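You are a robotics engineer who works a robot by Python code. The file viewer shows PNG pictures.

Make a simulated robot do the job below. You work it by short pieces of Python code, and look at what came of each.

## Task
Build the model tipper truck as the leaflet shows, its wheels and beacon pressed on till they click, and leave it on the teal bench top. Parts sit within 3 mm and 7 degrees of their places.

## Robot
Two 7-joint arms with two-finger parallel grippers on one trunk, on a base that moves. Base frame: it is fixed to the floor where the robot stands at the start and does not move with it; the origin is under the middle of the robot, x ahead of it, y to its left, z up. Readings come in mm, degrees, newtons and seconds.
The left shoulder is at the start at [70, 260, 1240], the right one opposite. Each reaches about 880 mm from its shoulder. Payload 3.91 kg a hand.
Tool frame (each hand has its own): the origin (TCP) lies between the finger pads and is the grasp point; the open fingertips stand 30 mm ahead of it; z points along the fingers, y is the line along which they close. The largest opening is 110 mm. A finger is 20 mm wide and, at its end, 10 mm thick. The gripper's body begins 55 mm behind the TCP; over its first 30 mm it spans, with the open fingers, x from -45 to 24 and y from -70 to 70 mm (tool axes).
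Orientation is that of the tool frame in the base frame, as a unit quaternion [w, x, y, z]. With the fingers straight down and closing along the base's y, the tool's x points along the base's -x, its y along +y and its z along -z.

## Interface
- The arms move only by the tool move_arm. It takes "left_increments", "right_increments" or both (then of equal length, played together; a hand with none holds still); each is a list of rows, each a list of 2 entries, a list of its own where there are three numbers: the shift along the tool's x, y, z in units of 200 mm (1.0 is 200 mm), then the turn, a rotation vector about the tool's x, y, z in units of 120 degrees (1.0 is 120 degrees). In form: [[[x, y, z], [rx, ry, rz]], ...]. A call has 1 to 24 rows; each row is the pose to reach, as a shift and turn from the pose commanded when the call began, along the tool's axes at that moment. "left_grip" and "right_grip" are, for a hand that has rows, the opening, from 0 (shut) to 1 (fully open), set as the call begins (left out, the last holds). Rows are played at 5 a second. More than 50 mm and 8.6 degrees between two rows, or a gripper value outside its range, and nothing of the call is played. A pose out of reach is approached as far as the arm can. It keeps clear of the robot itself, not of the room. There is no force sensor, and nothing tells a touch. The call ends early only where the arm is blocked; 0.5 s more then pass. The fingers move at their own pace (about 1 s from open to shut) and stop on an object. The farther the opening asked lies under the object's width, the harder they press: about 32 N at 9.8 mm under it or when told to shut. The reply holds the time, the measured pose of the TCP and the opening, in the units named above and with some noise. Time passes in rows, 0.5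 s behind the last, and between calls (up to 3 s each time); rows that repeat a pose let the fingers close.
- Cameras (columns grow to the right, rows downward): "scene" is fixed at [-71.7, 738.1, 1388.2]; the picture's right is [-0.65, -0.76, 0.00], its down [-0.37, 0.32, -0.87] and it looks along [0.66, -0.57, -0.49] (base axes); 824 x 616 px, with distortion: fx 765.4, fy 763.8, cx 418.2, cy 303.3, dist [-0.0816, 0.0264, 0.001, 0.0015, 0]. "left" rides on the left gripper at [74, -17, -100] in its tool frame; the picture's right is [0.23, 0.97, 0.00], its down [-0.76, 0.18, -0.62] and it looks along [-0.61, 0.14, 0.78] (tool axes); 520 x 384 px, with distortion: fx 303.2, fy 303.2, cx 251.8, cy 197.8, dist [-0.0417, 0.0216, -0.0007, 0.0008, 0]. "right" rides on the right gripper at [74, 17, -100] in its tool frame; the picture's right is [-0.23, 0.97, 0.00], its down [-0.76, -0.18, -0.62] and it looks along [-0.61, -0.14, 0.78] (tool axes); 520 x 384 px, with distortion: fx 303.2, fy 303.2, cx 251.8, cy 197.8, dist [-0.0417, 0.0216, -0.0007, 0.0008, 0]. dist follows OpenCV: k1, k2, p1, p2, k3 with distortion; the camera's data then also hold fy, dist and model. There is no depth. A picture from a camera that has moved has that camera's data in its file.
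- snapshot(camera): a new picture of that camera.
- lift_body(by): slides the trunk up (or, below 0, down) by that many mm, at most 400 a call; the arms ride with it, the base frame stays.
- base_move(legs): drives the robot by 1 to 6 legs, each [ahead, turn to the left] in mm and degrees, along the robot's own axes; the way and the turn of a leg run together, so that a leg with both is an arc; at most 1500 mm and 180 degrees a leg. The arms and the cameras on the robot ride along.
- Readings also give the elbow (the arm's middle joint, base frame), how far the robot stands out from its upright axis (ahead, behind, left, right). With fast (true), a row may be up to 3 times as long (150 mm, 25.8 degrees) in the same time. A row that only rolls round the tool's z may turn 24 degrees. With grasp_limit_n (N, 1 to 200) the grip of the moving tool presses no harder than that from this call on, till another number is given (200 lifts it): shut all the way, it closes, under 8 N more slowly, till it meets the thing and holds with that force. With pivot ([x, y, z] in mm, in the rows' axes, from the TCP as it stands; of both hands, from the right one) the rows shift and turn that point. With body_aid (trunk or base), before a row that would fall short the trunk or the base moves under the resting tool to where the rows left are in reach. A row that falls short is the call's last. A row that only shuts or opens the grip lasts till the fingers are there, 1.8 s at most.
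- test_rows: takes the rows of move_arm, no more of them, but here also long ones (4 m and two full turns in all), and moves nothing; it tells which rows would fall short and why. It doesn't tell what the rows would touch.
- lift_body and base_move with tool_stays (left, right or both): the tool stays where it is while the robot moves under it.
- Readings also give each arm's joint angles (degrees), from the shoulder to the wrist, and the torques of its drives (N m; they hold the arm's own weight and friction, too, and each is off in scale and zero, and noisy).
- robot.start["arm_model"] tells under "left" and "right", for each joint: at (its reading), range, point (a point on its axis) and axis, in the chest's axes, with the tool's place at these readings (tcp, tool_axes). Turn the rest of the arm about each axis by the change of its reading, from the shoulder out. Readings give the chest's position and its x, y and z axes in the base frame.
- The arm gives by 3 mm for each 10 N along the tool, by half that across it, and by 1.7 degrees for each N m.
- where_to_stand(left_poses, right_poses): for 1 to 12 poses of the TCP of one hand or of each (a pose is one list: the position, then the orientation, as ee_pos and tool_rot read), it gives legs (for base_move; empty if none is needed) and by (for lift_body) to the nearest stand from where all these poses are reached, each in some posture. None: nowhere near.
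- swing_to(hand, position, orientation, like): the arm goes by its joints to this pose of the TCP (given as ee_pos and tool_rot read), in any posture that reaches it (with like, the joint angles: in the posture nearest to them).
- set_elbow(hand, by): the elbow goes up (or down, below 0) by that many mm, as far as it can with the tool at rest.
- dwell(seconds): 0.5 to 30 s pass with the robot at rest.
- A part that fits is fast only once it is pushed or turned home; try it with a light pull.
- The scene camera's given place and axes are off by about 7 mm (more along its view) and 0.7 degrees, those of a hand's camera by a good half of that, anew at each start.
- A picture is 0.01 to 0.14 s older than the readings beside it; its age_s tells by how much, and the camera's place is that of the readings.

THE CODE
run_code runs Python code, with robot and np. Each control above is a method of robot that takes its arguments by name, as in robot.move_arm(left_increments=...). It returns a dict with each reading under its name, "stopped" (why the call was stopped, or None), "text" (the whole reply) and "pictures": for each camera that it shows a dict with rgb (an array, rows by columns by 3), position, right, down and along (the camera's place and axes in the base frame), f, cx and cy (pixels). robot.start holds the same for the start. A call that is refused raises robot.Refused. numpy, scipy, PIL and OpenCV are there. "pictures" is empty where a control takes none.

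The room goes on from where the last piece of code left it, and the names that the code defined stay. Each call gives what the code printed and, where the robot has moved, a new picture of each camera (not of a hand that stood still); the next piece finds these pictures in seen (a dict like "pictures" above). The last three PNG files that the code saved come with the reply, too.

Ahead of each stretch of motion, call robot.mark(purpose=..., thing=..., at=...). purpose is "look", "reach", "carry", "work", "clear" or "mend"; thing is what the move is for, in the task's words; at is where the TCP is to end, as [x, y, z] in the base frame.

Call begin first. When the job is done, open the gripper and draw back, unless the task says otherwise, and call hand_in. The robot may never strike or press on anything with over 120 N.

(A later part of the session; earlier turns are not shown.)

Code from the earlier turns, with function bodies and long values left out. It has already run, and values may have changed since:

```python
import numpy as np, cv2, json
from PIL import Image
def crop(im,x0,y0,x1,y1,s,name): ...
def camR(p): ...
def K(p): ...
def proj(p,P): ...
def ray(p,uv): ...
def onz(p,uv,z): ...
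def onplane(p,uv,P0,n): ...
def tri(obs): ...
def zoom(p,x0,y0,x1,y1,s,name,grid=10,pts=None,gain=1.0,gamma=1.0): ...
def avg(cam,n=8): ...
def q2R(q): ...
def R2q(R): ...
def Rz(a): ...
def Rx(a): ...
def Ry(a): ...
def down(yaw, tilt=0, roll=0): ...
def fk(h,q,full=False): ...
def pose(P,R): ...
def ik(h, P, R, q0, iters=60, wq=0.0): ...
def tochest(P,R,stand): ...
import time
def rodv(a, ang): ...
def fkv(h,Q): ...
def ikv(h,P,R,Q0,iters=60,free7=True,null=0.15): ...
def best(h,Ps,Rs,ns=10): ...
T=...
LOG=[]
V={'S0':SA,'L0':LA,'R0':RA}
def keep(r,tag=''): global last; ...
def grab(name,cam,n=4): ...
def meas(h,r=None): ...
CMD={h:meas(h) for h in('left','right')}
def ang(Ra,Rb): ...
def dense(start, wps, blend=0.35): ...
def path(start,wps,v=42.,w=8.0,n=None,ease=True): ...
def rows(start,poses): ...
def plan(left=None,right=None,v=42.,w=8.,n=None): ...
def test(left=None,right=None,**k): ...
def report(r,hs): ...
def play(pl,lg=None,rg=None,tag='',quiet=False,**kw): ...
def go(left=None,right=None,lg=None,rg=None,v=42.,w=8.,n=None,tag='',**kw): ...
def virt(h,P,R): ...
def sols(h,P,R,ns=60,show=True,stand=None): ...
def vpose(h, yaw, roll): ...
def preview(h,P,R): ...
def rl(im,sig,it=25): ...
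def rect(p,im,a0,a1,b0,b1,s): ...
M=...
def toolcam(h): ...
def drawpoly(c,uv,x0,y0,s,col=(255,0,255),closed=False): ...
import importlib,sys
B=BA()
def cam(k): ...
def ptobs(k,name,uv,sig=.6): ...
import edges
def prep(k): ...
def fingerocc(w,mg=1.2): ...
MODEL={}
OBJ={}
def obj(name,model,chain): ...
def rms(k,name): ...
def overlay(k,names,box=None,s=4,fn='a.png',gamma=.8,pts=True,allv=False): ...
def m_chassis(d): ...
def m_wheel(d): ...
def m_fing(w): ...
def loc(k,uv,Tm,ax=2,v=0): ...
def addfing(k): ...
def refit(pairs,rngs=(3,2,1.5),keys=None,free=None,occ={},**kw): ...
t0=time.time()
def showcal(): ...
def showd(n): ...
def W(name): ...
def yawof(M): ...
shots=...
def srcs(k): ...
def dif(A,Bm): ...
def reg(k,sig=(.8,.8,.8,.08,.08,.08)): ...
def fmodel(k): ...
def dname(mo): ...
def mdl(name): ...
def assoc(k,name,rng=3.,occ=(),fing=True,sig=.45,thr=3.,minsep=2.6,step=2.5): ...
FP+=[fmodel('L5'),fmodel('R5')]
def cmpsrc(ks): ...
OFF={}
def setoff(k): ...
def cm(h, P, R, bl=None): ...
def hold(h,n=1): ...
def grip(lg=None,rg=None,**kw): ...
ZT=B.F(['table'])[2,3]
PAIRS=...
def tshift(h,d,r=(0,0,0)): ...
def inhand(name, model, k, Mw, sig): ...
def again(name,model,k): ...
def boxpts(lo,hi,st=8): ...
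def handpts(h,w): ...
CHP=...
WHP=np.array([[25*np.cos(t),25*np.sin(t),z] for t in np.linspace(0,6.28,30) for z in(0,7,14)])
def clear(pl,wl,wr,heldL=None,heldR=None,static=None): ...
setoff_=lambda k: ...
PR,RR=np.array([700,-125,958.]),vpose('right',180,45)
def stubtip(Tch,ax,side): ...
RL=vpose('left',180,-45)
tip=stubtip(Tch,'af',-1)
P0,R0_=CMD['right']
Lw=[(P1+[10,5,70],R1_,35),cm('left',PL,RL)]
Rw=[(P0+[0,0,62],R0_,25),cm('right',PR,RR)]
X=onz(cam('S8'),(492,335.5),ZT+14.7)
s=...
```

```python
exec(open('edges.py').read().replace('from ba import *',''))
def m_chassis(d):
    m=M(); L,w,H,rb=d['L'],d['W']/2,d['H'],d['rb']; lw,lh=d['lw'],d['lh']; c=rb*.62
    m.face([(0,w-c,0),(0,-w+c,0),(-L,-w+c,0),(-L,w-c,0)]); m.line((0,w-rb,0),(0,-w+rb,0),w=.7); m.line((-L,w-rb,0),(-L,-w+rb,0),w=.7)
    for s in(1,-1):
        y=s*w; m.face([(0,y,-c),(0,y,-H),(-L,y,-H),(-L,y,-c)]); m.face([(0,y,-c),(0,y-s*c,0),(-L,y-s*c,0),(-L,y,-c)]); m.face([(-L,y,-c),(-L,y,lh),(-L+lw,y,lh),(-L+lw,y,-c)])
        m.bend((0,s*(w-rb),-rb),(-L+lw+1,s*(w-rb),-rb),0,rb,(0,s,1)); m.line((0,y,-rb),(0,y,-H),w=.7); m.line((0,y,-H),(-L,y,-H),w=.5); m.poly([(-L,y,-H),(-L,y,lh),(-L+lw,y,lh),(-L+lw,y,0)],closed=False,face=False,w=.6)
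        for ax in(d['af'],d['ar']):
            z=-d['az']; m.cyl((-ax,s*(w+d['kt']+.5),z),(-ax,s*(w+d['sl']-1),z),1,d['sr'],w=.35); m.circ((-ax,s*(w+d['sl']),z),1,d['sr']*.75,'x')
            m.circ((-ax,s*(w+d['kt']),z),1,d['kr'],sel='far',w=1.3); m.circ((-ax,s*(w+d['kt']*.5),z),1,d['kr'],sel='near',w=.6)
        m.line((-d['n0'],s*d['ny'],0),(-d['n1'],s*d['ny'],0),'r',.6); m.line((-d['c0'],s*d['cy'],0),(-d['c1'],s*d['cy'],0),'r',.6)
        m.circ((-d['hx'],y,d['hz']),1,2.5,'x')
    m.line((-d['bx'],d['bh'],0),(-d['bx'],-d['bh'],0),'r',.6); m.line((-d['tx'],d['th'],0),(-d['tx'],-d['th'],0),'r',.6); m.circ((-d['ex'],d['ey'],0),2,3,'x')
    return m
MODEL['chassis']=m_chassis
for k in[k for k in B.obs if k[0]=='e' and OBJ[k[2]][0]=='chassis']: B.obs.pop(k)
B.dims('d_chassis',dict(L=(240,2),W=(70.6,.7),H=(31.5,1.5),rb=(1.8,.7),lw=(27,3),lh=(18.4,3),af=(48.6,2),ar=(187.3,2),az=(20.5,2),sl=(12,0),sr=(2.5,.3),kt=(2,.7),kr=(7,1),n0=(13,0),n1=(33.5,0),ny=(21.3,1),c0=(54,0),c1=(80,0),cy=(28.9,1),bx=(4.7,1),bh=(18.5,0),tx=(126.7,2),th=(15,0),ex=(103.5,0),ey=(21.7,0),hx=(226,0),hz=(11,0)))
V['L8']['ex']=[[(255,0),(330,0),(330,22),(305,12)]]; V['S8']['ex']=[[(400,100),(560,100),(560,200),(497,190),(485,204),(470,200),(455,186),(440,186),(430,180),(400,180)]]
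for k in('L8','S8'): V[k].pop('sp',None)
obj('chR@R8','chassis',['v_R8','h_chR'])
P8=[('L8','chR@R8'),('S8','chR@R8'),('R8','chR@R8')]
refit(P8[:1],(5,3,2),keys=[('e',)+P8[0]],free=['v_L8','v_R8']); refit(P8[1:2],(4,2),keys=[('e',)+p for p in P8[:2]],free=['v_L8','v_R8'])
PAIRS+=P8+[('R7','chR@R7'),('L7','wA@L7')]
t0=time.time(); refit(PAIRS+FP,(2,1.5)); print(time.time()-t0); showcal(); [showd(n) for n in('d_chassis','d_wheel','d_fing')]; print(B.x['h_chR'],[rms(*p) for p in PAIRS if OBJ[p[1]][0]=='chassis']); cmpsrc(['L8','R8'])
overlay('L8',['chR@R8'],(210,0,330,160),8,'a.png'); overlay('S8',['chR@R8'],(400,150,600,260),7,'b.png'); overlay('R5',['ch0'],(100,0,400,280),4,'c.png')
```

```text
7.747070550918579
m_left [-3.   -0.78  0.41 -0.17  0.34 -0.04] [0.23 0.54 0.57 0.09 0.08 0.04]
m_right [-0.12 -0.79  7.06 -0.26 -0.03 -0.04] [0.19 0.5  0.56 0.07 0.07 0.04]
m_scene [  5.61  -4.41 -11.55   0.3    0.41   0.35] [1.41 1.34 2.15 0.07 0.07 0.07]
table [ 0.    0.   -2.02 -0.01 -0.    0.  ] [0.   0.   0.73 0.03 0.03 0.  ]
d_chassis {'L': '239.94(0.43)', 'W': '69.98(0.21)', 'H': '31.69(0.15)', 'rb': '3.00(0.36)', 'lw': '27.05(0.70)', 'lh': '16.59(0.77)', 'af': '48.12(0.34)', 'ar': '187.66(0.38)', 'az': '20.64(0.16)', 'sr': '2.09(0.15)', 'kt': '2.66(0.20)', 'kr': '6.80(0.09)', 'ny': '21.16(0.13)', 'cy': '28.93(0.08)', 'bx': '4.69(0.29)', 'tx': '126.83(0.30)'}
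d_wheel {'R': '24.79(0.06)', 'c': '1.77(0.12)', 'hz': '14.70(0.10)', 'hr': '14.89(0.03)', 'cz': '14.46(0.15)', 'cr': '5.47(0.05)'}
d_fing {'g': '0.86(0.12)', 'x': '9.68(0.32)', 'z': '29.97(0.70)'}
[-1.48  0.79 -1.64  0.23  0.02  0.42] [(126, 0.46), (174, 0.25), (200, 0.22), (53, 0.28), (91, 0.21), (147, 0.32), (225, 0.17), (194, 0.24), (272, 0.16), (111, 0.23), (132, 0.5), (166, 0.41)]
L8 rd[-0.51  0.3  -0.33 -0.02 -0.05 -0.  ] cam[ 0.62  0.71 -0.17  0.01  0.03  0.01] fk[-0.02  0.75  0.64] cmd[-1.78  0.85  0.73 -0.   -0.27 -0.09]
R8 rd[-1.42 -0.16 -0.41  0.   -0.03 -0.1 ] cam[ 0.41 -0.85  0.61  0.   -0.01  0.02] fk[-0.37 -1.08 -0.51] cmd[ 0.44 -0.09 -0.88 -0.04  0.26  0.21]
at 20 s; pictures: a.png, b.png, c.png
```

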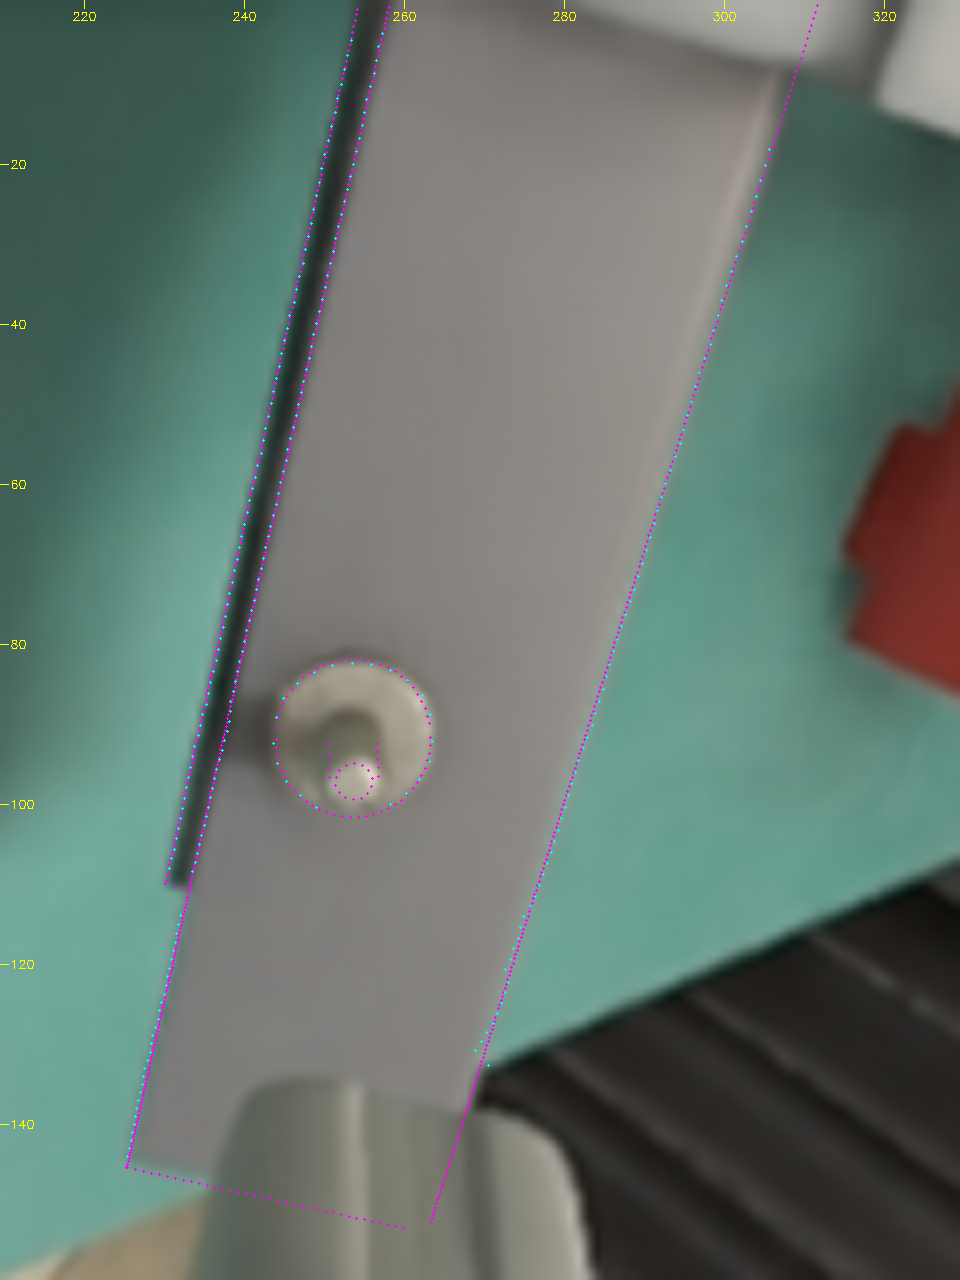

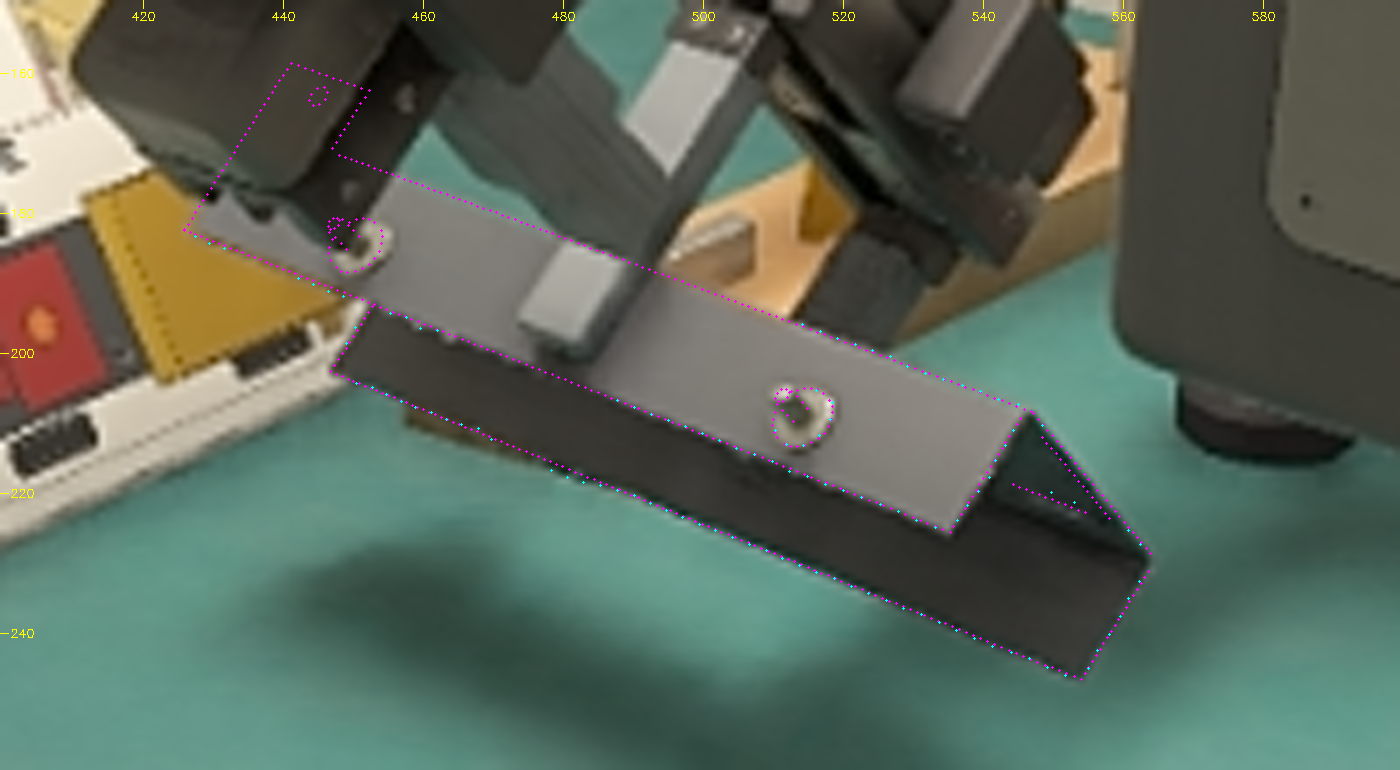

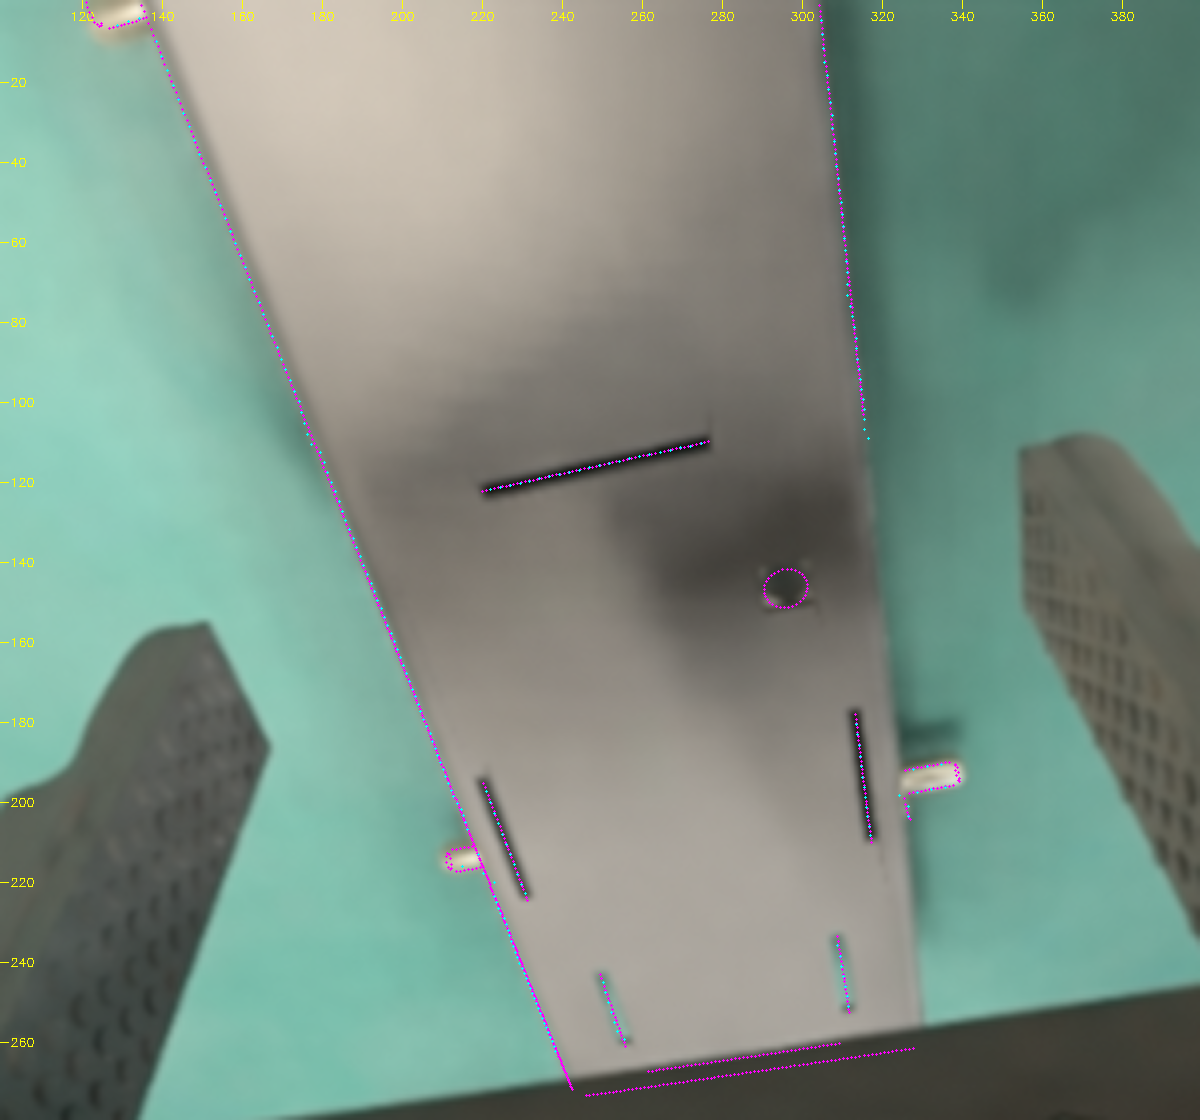

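```python
ZT=B.F(['table'])[2,3]; print(ZT,setoff('L8'),setoff('R8'))
OFF['left']=np.array([2.,.3,.3,0,0,0])
b=W('wB')[:3,3]; HC=B.F(['h_chR'])
Lw=[cm('left',(b[0],b[1],ZT+75),down(180),25),cm('left',(b[0],b[1],ZT+33),down(180))]
pl=plan(Lw,None,v=32); clear(pl,70,70,None,ap(HC,CHP)); r=test(Lw,None,v=32)
if 'short' not in r['text']:
    robot.mark(purpose='mend',thing='a wheel, after the first one slipped',at=[float(b[0]),float(b[1]),float(ZT+30.5)])
    go(Lw,None,lg=68,v=32,tag='toB'); shots(9,('left',))
    PAIRS+=[('L9','wB')]; refit(PAIRS[-1:],(5,3,1.5),keys=[('e','L9','wB')],free=['v_L9']); cmpsrc(['L9'])
    print('wheel in tool',ap(inv(B.F(['v_L9'])),b)); overlay('L9',['wB'],(120,60,380,260),4,'a.png')
```

```text
860.9837479247427 [ 1.78 -0.85 -0.73  0.    0.27  0.09] [-0.44  0.09  0.88  0.04 -0.26 -0.21]
LR gap / height L / height R / static L,R
[[ 67  57  49  56  66  66  63  63]
 [125 108  92  77  63  45  17   3]
 [ 44  44  44  44  44  44  44  44]]
8 rows: every row is in reach
left pos [643.5  55.6 892.5] err(tool) [0.08 4.32 1.18] rot [-0.   -0.23  0.23] grip 68.6 q [86.4, 4.1, -119.2, 102.7, -61.9, -9.6, 7.1]
t 22.0 stopped None chest [223.3, 0.2, 1312.4]
L9 rd[-0.57 -1.98 -1.38 -0.01 -0.   -0.07] cam[-1.8   0.61  1.31  0.02 -0.    0.05] fk[ 0.1  -0.17  0.05] cmd[-0.65  2.34 -0.19 -0.01 -0.23  0.15]
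wheel in tool [ 1.47 -2.64 32.84]
at 22 s; pictures: scene, left, a.png
```

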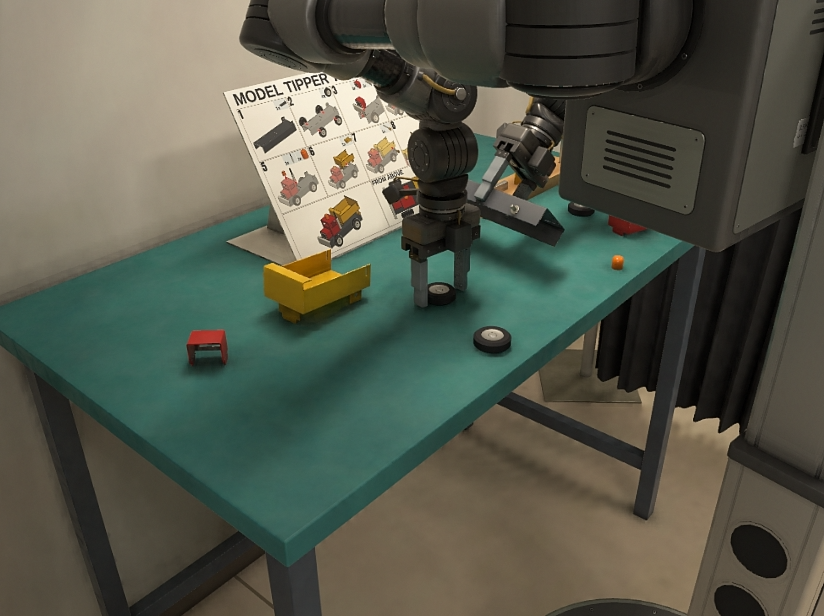

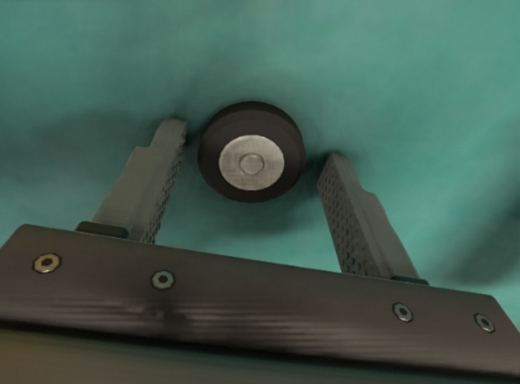

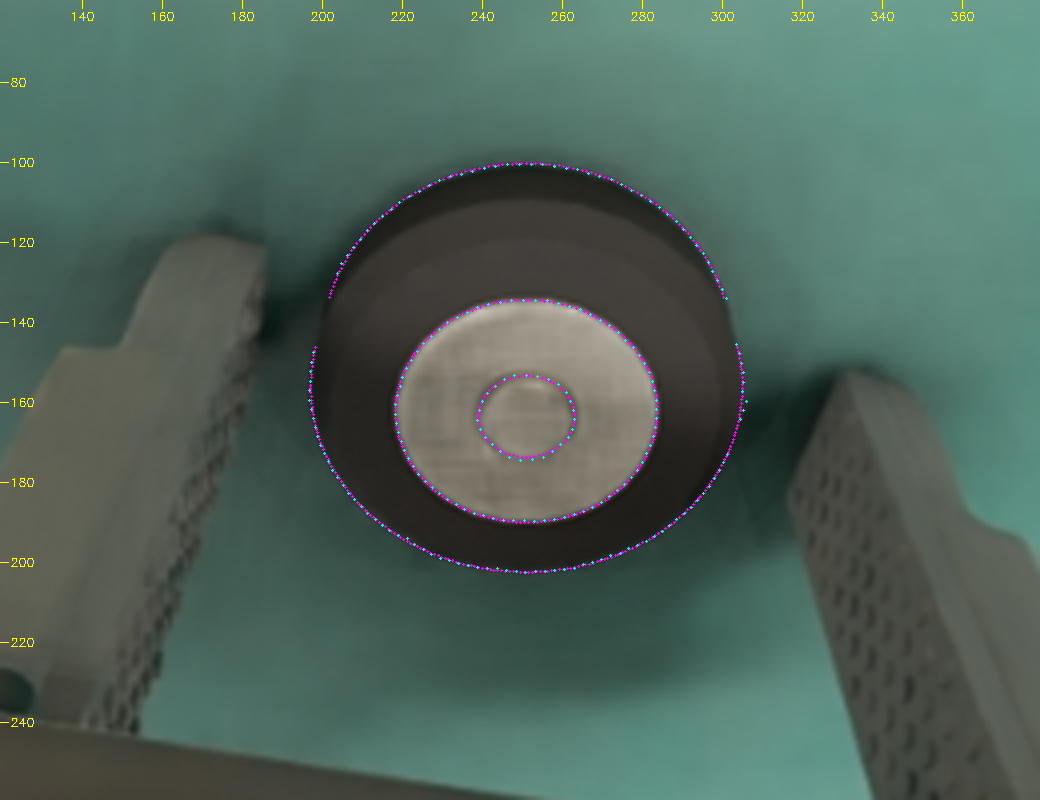

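```python
r=play({'left':[tshift('left',(1.2,-1.8,2.6))]*5},lg=0,tag='close'); shots(10,('left',))
B.frame('h_wB',T([0,0,30.4],np.diag([1.,-1,-1])),[2,.5,2,.3,2,0])
def fitin(name,model,k,rngs=(5,3,1.5)):
    p=again(name,model,k); refit([p],rngs,keys=[('e',)+p],free=['h_'+name]); Mx=B.F(['h_'+name]); print(k,name,'in tool',Mx[:3,3],'rot',B.x['h_'+name][3:],rms(*p)); return p
fitin('wB','wheel','L10')
r=go([tshift('left',(0,0,-8))],None,n=2,tag='lift8'); shots(11,('left',)); fitin('wB','wheel','L11')
```

```text
left pos [643.6  60.  892.5] err(tool) [-1.02  1.72 -1.42] rot [-0.11 -0.23  0.23] grip 48.1 q [86.2, 4.6, -119.4, 102.5, -61.6, -9.6, 6.4]
t 23.1 stopped None chest [222.8, -0.2, 1312.4]
L10 wB in tool [ 0.27 -0.06 31.34] rot [ 0.16 -0.37  0.  ] (186, 0.18)
left pos [646.4  61.1 899.5] err(tool) [ 1.78  0.62 -0.42] rot [-0.11 -0.23  0.23] grip 48.1 q [87.1, 4.8, -118.8, 103.3, -62.2, -9.1, 6.9]
t 23.9 stopped None chest [223.1, -0.1, 1312.3]
L11 wB in tool [ 0.47 -0.06 31.16] rot [ 0.02 -0.67  0.  ] (182, 0.22)
at 24 s; pictures: scene, left
```

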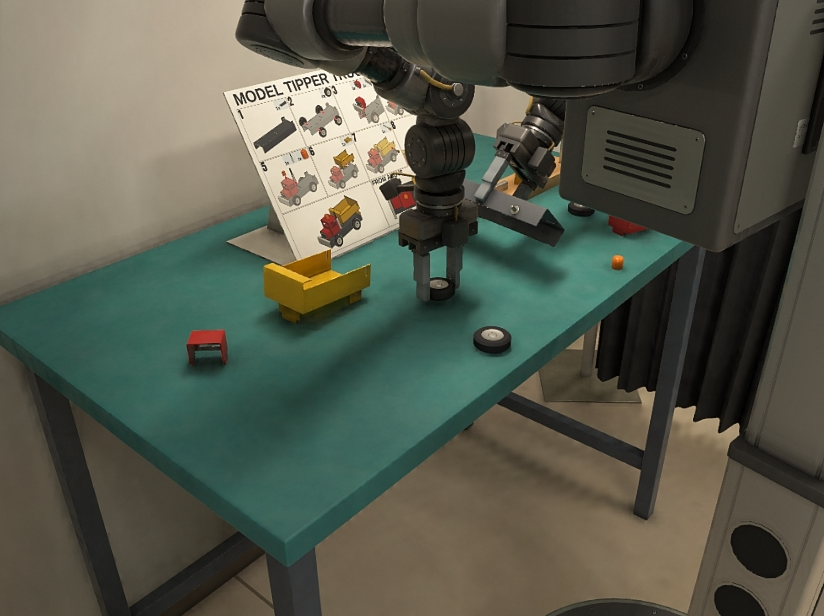

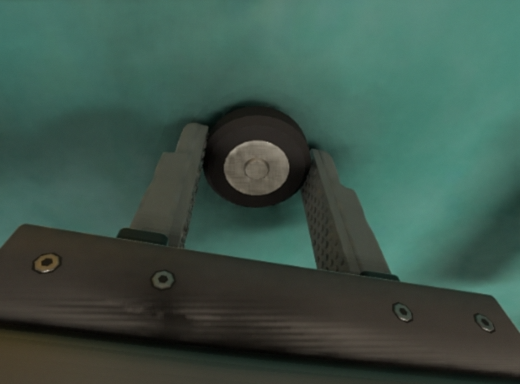

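```python
def dwell(s):
    r=robot.dwell(seconds=s); r['cmd']=dict(CMD); keep(r,'dwell'); return r
r=dwell(1.5); report(r,['left','right']); shots(12,('left',)); fitin('wB','wheel','L12')
def imshift(a,b,box):
    x0,y0,x1,y1=box; f=lambda k:cv2.cvtColor(V[k]['rgb'].astype(np.float32),cv2.COLOR_RGB2GRAY)[y0:y1,x0:x1]
    return cv2.findTransformECC(f(a),f(b),np.eye(2,3,dtype=np.float32),cv2.MOTION_TRANSLATION,(3,100,1e-6))[1][:,2]
print(imshift('L11','L12',(218,132,296,200)),imshift('L10','L11',(218,132,296,200)))
for k in('L9','L10','L11','L12'): A,C,F,Cm=srcs(k); print(k,dif(Cm,A)[:3],dif(Cm,C)[:3],dif(Cm,F)[:3])
```

```text
left pos [646.4  61.  899.2] err(tool) [ 1.78  0.72 -0.12] rot [-0.11 -0.23  0.23] grip 48.1 q [87.1, 4.8, -118.8, 103.3, -62.2, -9.0, 6.9]
right pos [ 699.7 -124.3  958.2] err(tool) [-1.56  0.    0.05] rot [-0.07  0.03 -0.32] grip 69.3 q [77.1, 42.8, -105.0, 105.9, -30.6, 7.9, -31.6]
t 25.4 stopped None chest [223.4, 0.0, 1312.4]
L12 wB in tool [ 0.32 -0.05 31.21] rot [ 0.03 -0.25  0.  ] (181, 0.17)
[-0.01  0.01] [0.02 0.02]
L9 [ 0.08 -4.32 -1.18] [-1.15 -1.73  1.51] [ 0.76 -2.51  0.24]
L10 [-1.02 -1.72  1.42] [ 0.32 -1.74  2.53] [ 0.5  -1.29  0.79]
L11 [ 1.78 -0.62  0.42] [ 1.81 -0.57  2.34] [ 2.03 -1.23  0.91]
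L12 [ 1.78 -0.72  0.12] [ 1.82 -0.56  1.9 ] [ 1.92 -1.17  0.92]
at 25 s; pictures: scene
```

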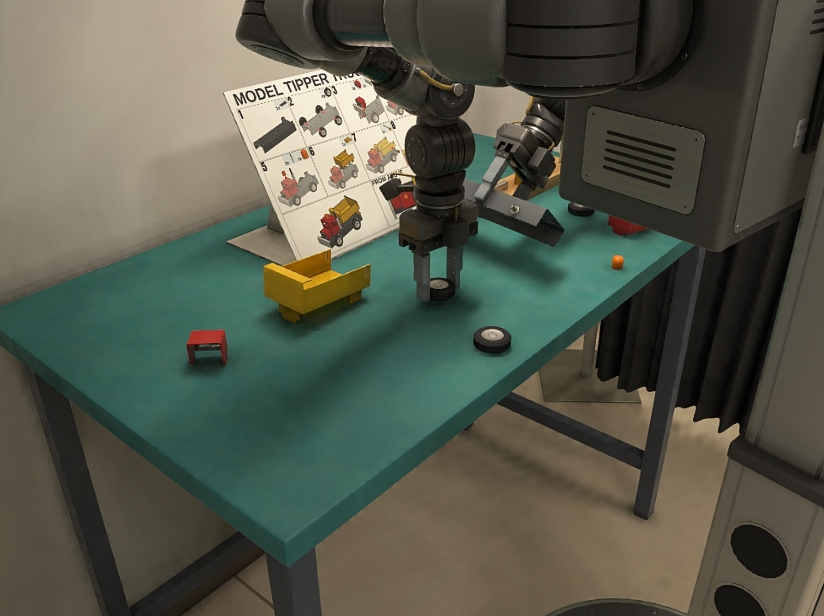

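```python
Tch=W('chR@R8'); HW=B.F(['h_wB']); tip=stubtip(Tch,'af',-1)
def wheelpose(Tch,ax,side,gap,HW,top=True):
    # tool pose with the wheel's inner face gap mm before the stub tip; camera on the deck side
    z=-side*Tch[:3,1]; x=Tch[:3,2]; R=np.c_[x,np.cross(z,x),z]; tip=stubtip(Tch,ax,side)
    return tip-z*gap-R@HW[:3,3],R
OFF['left']=np.array([1.5,-.8,.5,0,.2,0])
Pa,Ra=wheelpose(Tch,'af',-1,48,HW); Pb,Rb=wheelpose(Tch,'af',-1,14,HW); print(Pa,Pb,ang(Ra,vpose('left',90,-45)))
P1,R1_=CMD['left']
Lw=[(P1+[0,0,45],R1_@rv([0,0,8]),25),cm('left',Pa,Ra,15),cm('left',Pb,Rb)]
pl=plan(Lw,None,v=18,w=7); pl['left']+=[pl['left'][-1]]; clear(pl,50,70,ap(HW,WHP),ap(HC,CHP)); r=test(Lw,None,v=18,w=7)
if 'short' not in r['text']:
    robot.mark(purpose='carry',thing='wheel to the front right axle',at=wheelpose(Tch,'af',-1,-9,HW)[0].tolist())
    play(pl,tag='toStub'); shots(13,na=8); print(imshift('L12','L13',(218,132,296,200)))
    again('chR','chassis','R13'); again('wB','wheel','L13')
    overlay('L13',['wB@L13','chR@R13'],(0,0,520,300),3,'a.png',pts=False,gamma=.7)
```

```text
[ 631.32  -17.71 1030.2 ] [ 631.61  -41.84 1006.25] 0.6088776259852077
LR gap / height L / height R / static L,R
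[[ 65  65  67  69  74  71  67  62  56  52  49  46  44  45  47  44  29  24  24]
 [ 16  34  49  58  64  69  75  80  86  91  97 103 110 116 122 122 111 105 105]
 [ 44  44  44  44  44  44  44  44  44  44  44  44  44  44  44  44  44  44  44]]
18 rows: every row is in reach
left pos [ 631.1  -42.8 1007.1] err(tool) [ 2.19 -1.01  0.3 ] rot [ 0.01 -0.02 -0.08] grip 48.1 q [84.6, 21.2, -109.3, 117.7, -26.6, -14.5, -96.8]
t 29.4 stopped None chest [222.2, -1.1, 1310.6]
[-0.1   0.57]
at 29 s; pictures: scene, left, a.png
```

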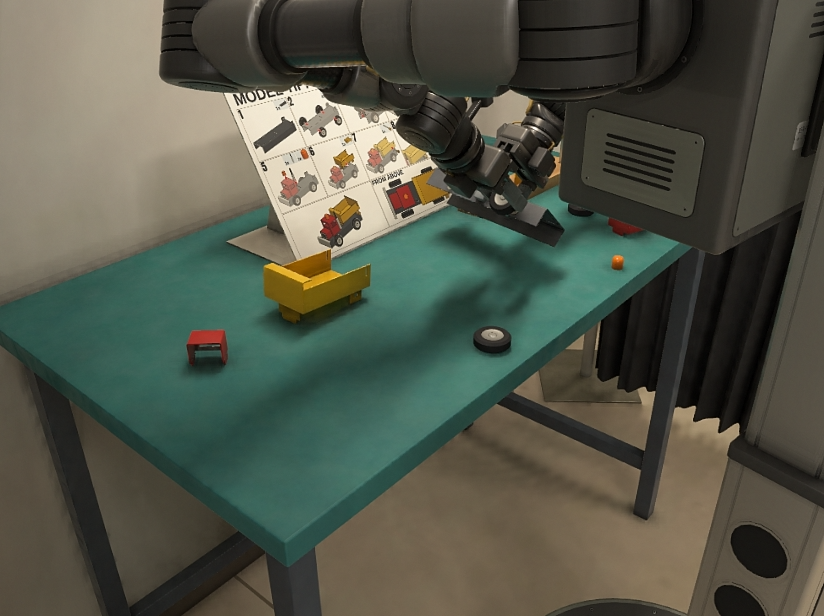

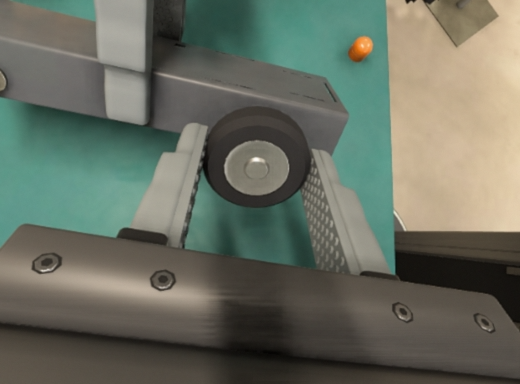

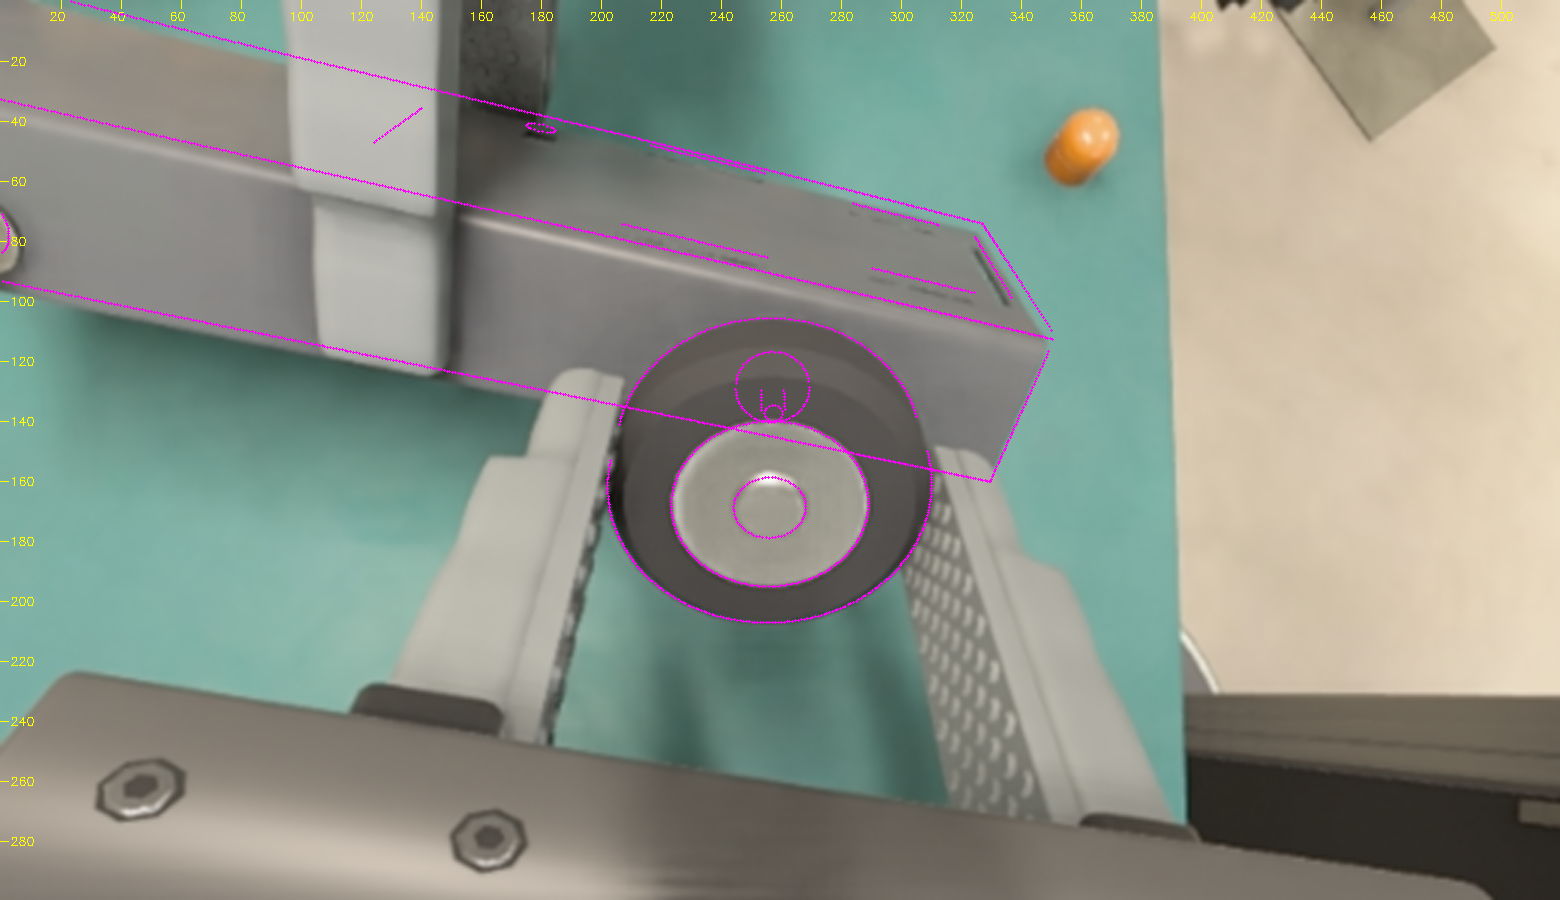

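```python
def handocc(k):
    p=V[k]; F=fingerocc(p['rd'][p['cam']+'_grip_width'],2.); m=M(); m.box([-47,-72,-135],[30,72,-50]); F=np.vstack([F,np.array(m.F)])
    return ap(B.F(['v_'+k]),F.reshape(-1,3)).reshape(-1,3,3)
OCC={}
def refit(pairs,rngs=(3,2,1.5),keys=None,free=None,**kw):
    for rg in rngs:
        for k,n in pairs: assoc(k,n,rg,occ=OCC.get((k,n),()),fing=not n.startswith('f'),**kw)
        c=B.solve(keys,free)
    return c
def E(ps): return [('e',)+tuple(p) for p in ps]
def relpose(kw,kh,wn,cn,ax,side,first=True):
    pw=again(wn,'wheel',kw); pc=(kw,again(cn,'chassis',kh)[1]); OCC[pc]=[pw[1],handocc(kh)]
    refit([pw],(2,1.5),keys=E([pw]),free=['h_'+wn])
    refit([pc],(6,4,2,1.5),keys=E([pc]),free=['v_'+kw,'v_'+kh])
    return pw,pc
def stubrel(pw,pc,ax,side):
    Tw=W(pw[1]); Tc=W(pc[1]); Tt=B.F(['v_'+pw[0]]); tip=stubtip(Tc,ax,side); a=Tt[:3,:3].T@(-side*Tc[:3,1]); aw=-Tt[:3,:3].T@Tw[:3,2]
    d=Tt[:3,:3].T@(tip-Tw[:3,3]); print('stub tip - wheel face (tool)',d,'stub axis',np.degrees(a[:2]),'wheel axis',np.degrees(aw[:2]),rms(*pw),rms(*pc)); return d
pw,pc=relpose('L13','R13','wB','chR','af',-1); stubrel(pw,pc,'af',-1)
PAIRS+=[pw,pc]; refit(PAIRS+FP,(1.5,)); showcal(); showd('d_chassis'); showd('d_wheel'); stubrel(pw,pc,'af',-1); cmpsrc(['L13','R13']); print(B.F(['h_wB'])[:3,3])
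overlay('L13',[pw[1],pc[1]],(0,0,370,220),4,'a.png',gamma=.7)
```

```text
stub tip - wheel face (tool) [-0.81  0.46 14.73] stub axis [ 0.07 -0.  ] wheel axis [-0.32  0.  ] (180, 0.21) (274, 0.24)
m_left [-3.   -0.96  0.66 -0.12  0.34 -0.04] [0.22 0.44 0.48 0.08 0.07 0.04]
m_right [-0.14 -1.03  7.31 -0.24 -0.03 -0.05] [0.19 0.41 0.48 0.07 0.07 0.04]
m_scene [  5.65  -4.14 -10.63   0.3    0.42   0.34] [1.39 1.3  2.09 0.07 0.07 0.07]
table [ 0.    0.   -2.18 -0.   -0.    0.  ] [0.   0.   0.62 0.03 0.03 0.  ]
d_chassis {'L': '239.71(0.42)', 'W': '69.91(0.19)', 'H': '31.69(0.13)', 'rb': '2.99(0.31)', 'lw': '27.04(0.70)', 'lh': '16.69(0.81)', 'af': '48.01(0.33)', 'ar': '187.51(0.36)', 'az': '20.61(0.15)', 'sr': '1.97(0.13)', 'kt': '2.41(0.18)', 'kr': '6.81(0.09)', 'ny': '21.10(0.12)', 'cy': '28.91(0.08)', 'bx': '4.40(0.20)', 'tx': '126.82(0.29)'}
d_wheel {'R': '24.82(0.06)', 'c': '1.87(0.11)', 'hz': '14.64(0.08)', 'hr': '14.85(0.03)', 'cz': '14.46(0.11)', 'cr': '5.51(0.03)'}
stub tip - wheel face (tool) [-0.88  0.48 14.61] stub axis [0.03 0.01] wheel axis [ 0.21 -0.08] (180, 0.19) (274, 0.18)
L13 rd[-0.31 -0.73  0.03 -0.04  0.02 -0.1 ] cam[ 0.43  1.15 -0.4   0.08 -0.03  0.06] fk[-0.79 -1.88  1.24] cmd[-1.3   1.03 -1.32 -0.06 -0.04 -0.16]
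R13 rd[-0.94  0.   -0.63 -0.03 -0.03  0.04] cam[ 0.11 -0.83  0.66 -0.02  0.04 -0.01] fk[-0.9  -1.4  -0.02] cmd[ 0.62 -0.03 -0.7   0.04  0.22 -0.16]
[ 0.41 -0.05 31.5 ]
at 29 s; pictures: a.png
```

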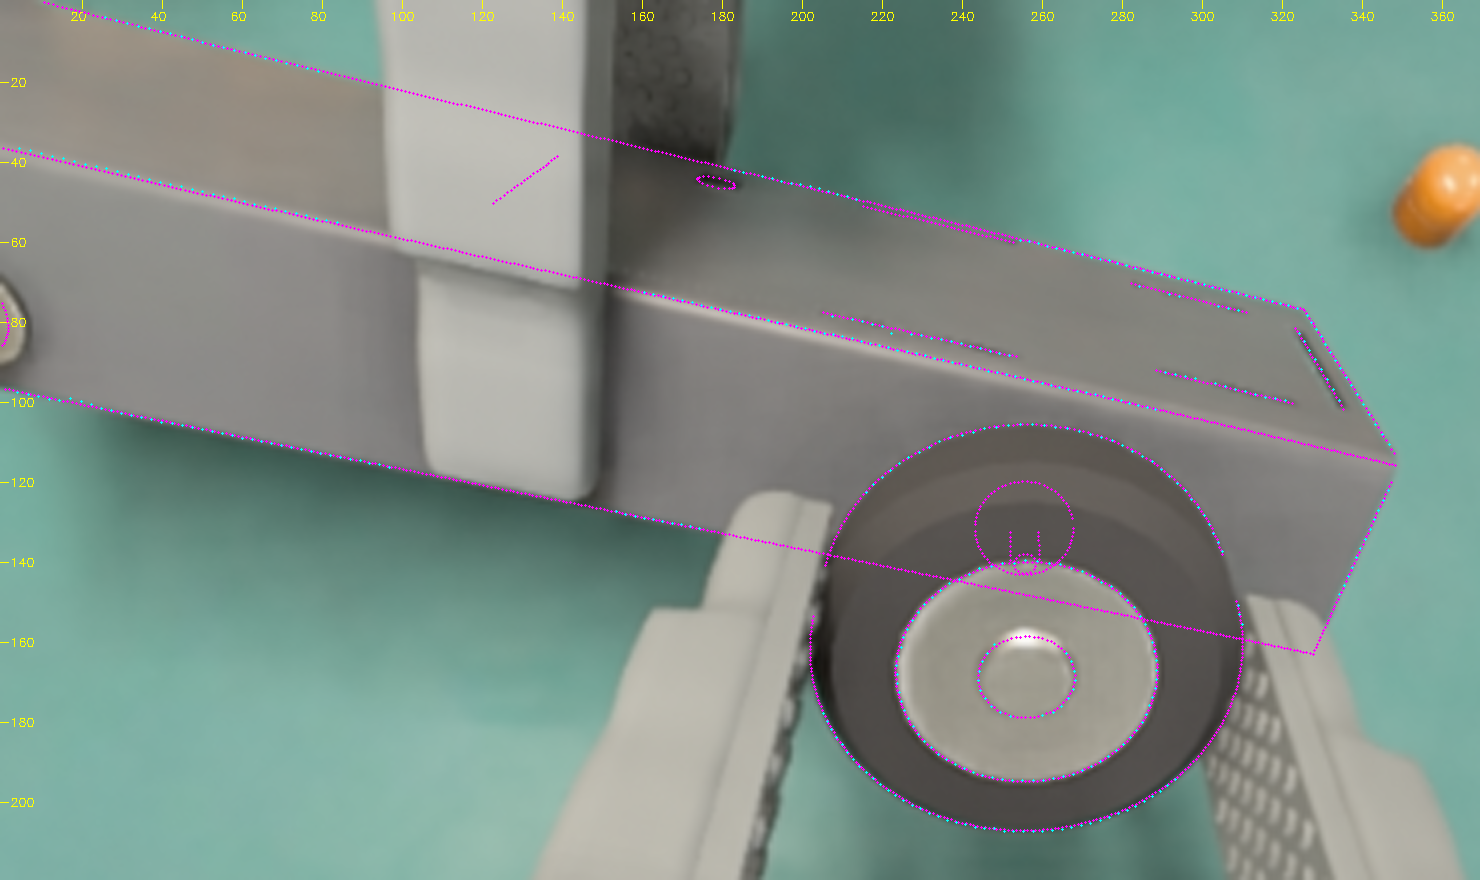

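```python
V['L8']['ex'].append([(236,150),(241,136),(250,133),(270,137),(282,145),(300,250),(215,250)]); V['L8'].pop('sp')
NOF={('L8','chR@R8')}
def refit(pairs,rngs=(3,2,1.5),keys=None,free=None,**kw):
    for rg in rngs:
        for k,n in pairs: assoc(k,n,rg,occ=OCC.get((k,n),()),fing=not(n.startswith('f') or (k,n) in NOF),**kw)
        c=B.solve(keys,free)
    return c
def setd(dn,**kw):
    for a,v in kw.items():
        i=B.names[dn].index(a); v=v if isinstance(v,tuple) else (v,None); B.x[dn][i]=B.mu[dn][i]=v[0]
        if v[1] is not None: B.sg[dn][i]=v[1]
setd('d_chassis',ar=186.,sr=(2.5,.1))
refit(PAIRS+FP,(2,1.5)); showd('d_chassis'); d=stubrel(pw,pc,'af',-1)
a=overlay('L8',['chR@R8'],(215,70,285,160),8,None); b=overlay('L13',[pc[1]],(0,50,70,140),8,None); c=overlay('R7',['chR@R7'],(50,0,120,90),8,None)
Image.fromarray(np.hstack([a,b,c])).save('a.png')
```

```text
d_chassis {'L': '239.64(0.42)', 'W': '69.93(0.19)', 'H': '31.74(0.12)', 'rb': '3.00(0.31)', 'lw': '26.95(0.70)', 'lh': '16.47(0.76)', 'af': '47.67(0.29)', 'ar': '186.28(0.40)', 'az': '20.65(0.14)', 'sr': '2.40(0.09)', 'kt': '1.94(0.21)', 'kr': '6.89(0.08)', 'ny': '21.12(0.12)', 'cy': '28.92(0.08)', 'bx': '4.40(0.20)', 'tx': '126.86(0.28)'}
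stub tip - wheel face (tool) [-1.04  1.01 15.  ] stub axis [ 0.05 -0.02] wheel axis [ 0.21 -0.08] (181, 0.19) (278, 0.19)
at 29 s; pictures: a.png
```

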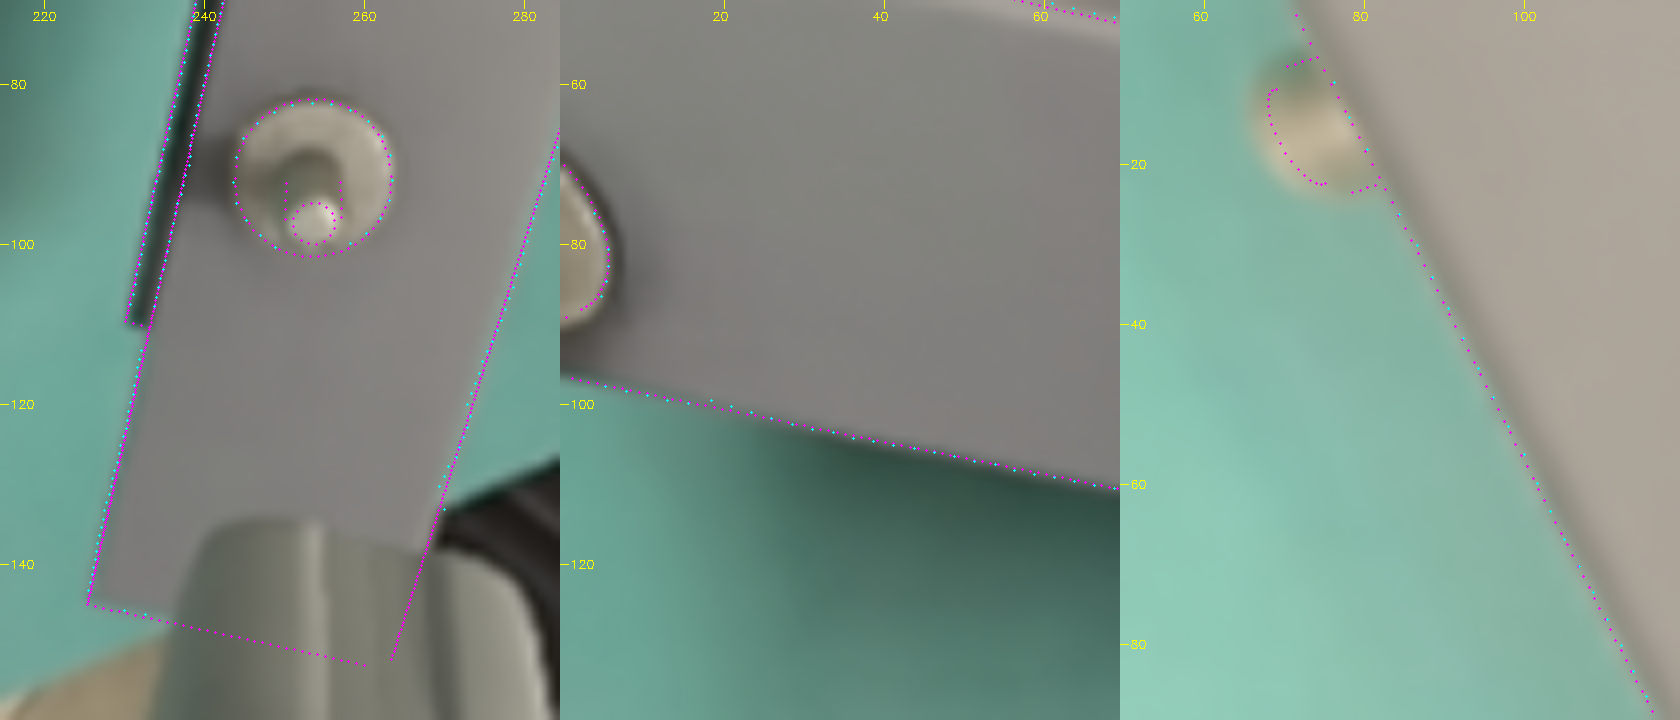

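```python
robot.mark(purpose='work',thing='press the wheel onto the front right axle',at=wheelpose(W(pc[1]),'af',-1,-9,HW)[0].tolist())
go([tshift('left',(-1.0,.8,13))],None,n=3,tag='near'); shots(14,('left','right'),8)
pw,pc=relpose('L14','R14','wB','chR','af',-1); d=stubrel(pw,pc,'af',-1); cmpsrc(['L14','R14'])
overlay('L14',[pw[1],pc[1]],(0,0,370,220),4,'a.png',gamma=.7); overlay('R14',[pw[1],pc[1]],(60,150,260,300),6,'b.png',gamma=.7,pts=False)
```

```text
left pos [629.6 -50.3 998.1] err(tool) [ 2.1  -0.17 -1.05] rot [ 0.01 -0.02 -0.08] grip 48.1 q [83.2, 19.9, -109.5, 116.3, -26.1, -15.2, -97.6]
t 30.3 stopped None chest [222.4, -1.1, 1310.6]
stub tip - wheel face (tool) [ 0.37 -0.78  2.5 ] stub axis [ 0.05 -0.05] wheel axis [-0.35  0.02] (180, 0.16) (266, 0.21)
L14 rd[-0.36  0.09 -0.07 -0.04 -0.02 -0.09] cam[ 0.18  0.17  0.32  0.07 -0.03  0.05] fk[-0.24 -1.61  0.25] cmd[-0.51  0.83 -2.3  -0.06 -0.07 -0.15]
R14 rd[-0.75  0.43 -1.11 -0.03 -0.02  0.04] cam[ 0.3  -0.39  0.18 -0.03  0.05 -0.01] fk[-0.66 -1.01 -0.44] cmd[ 0.71  0.4  -1.08  0.03  0.23 -0.16]
at 30 s; pictures: scene, left, a.png, b.png
```

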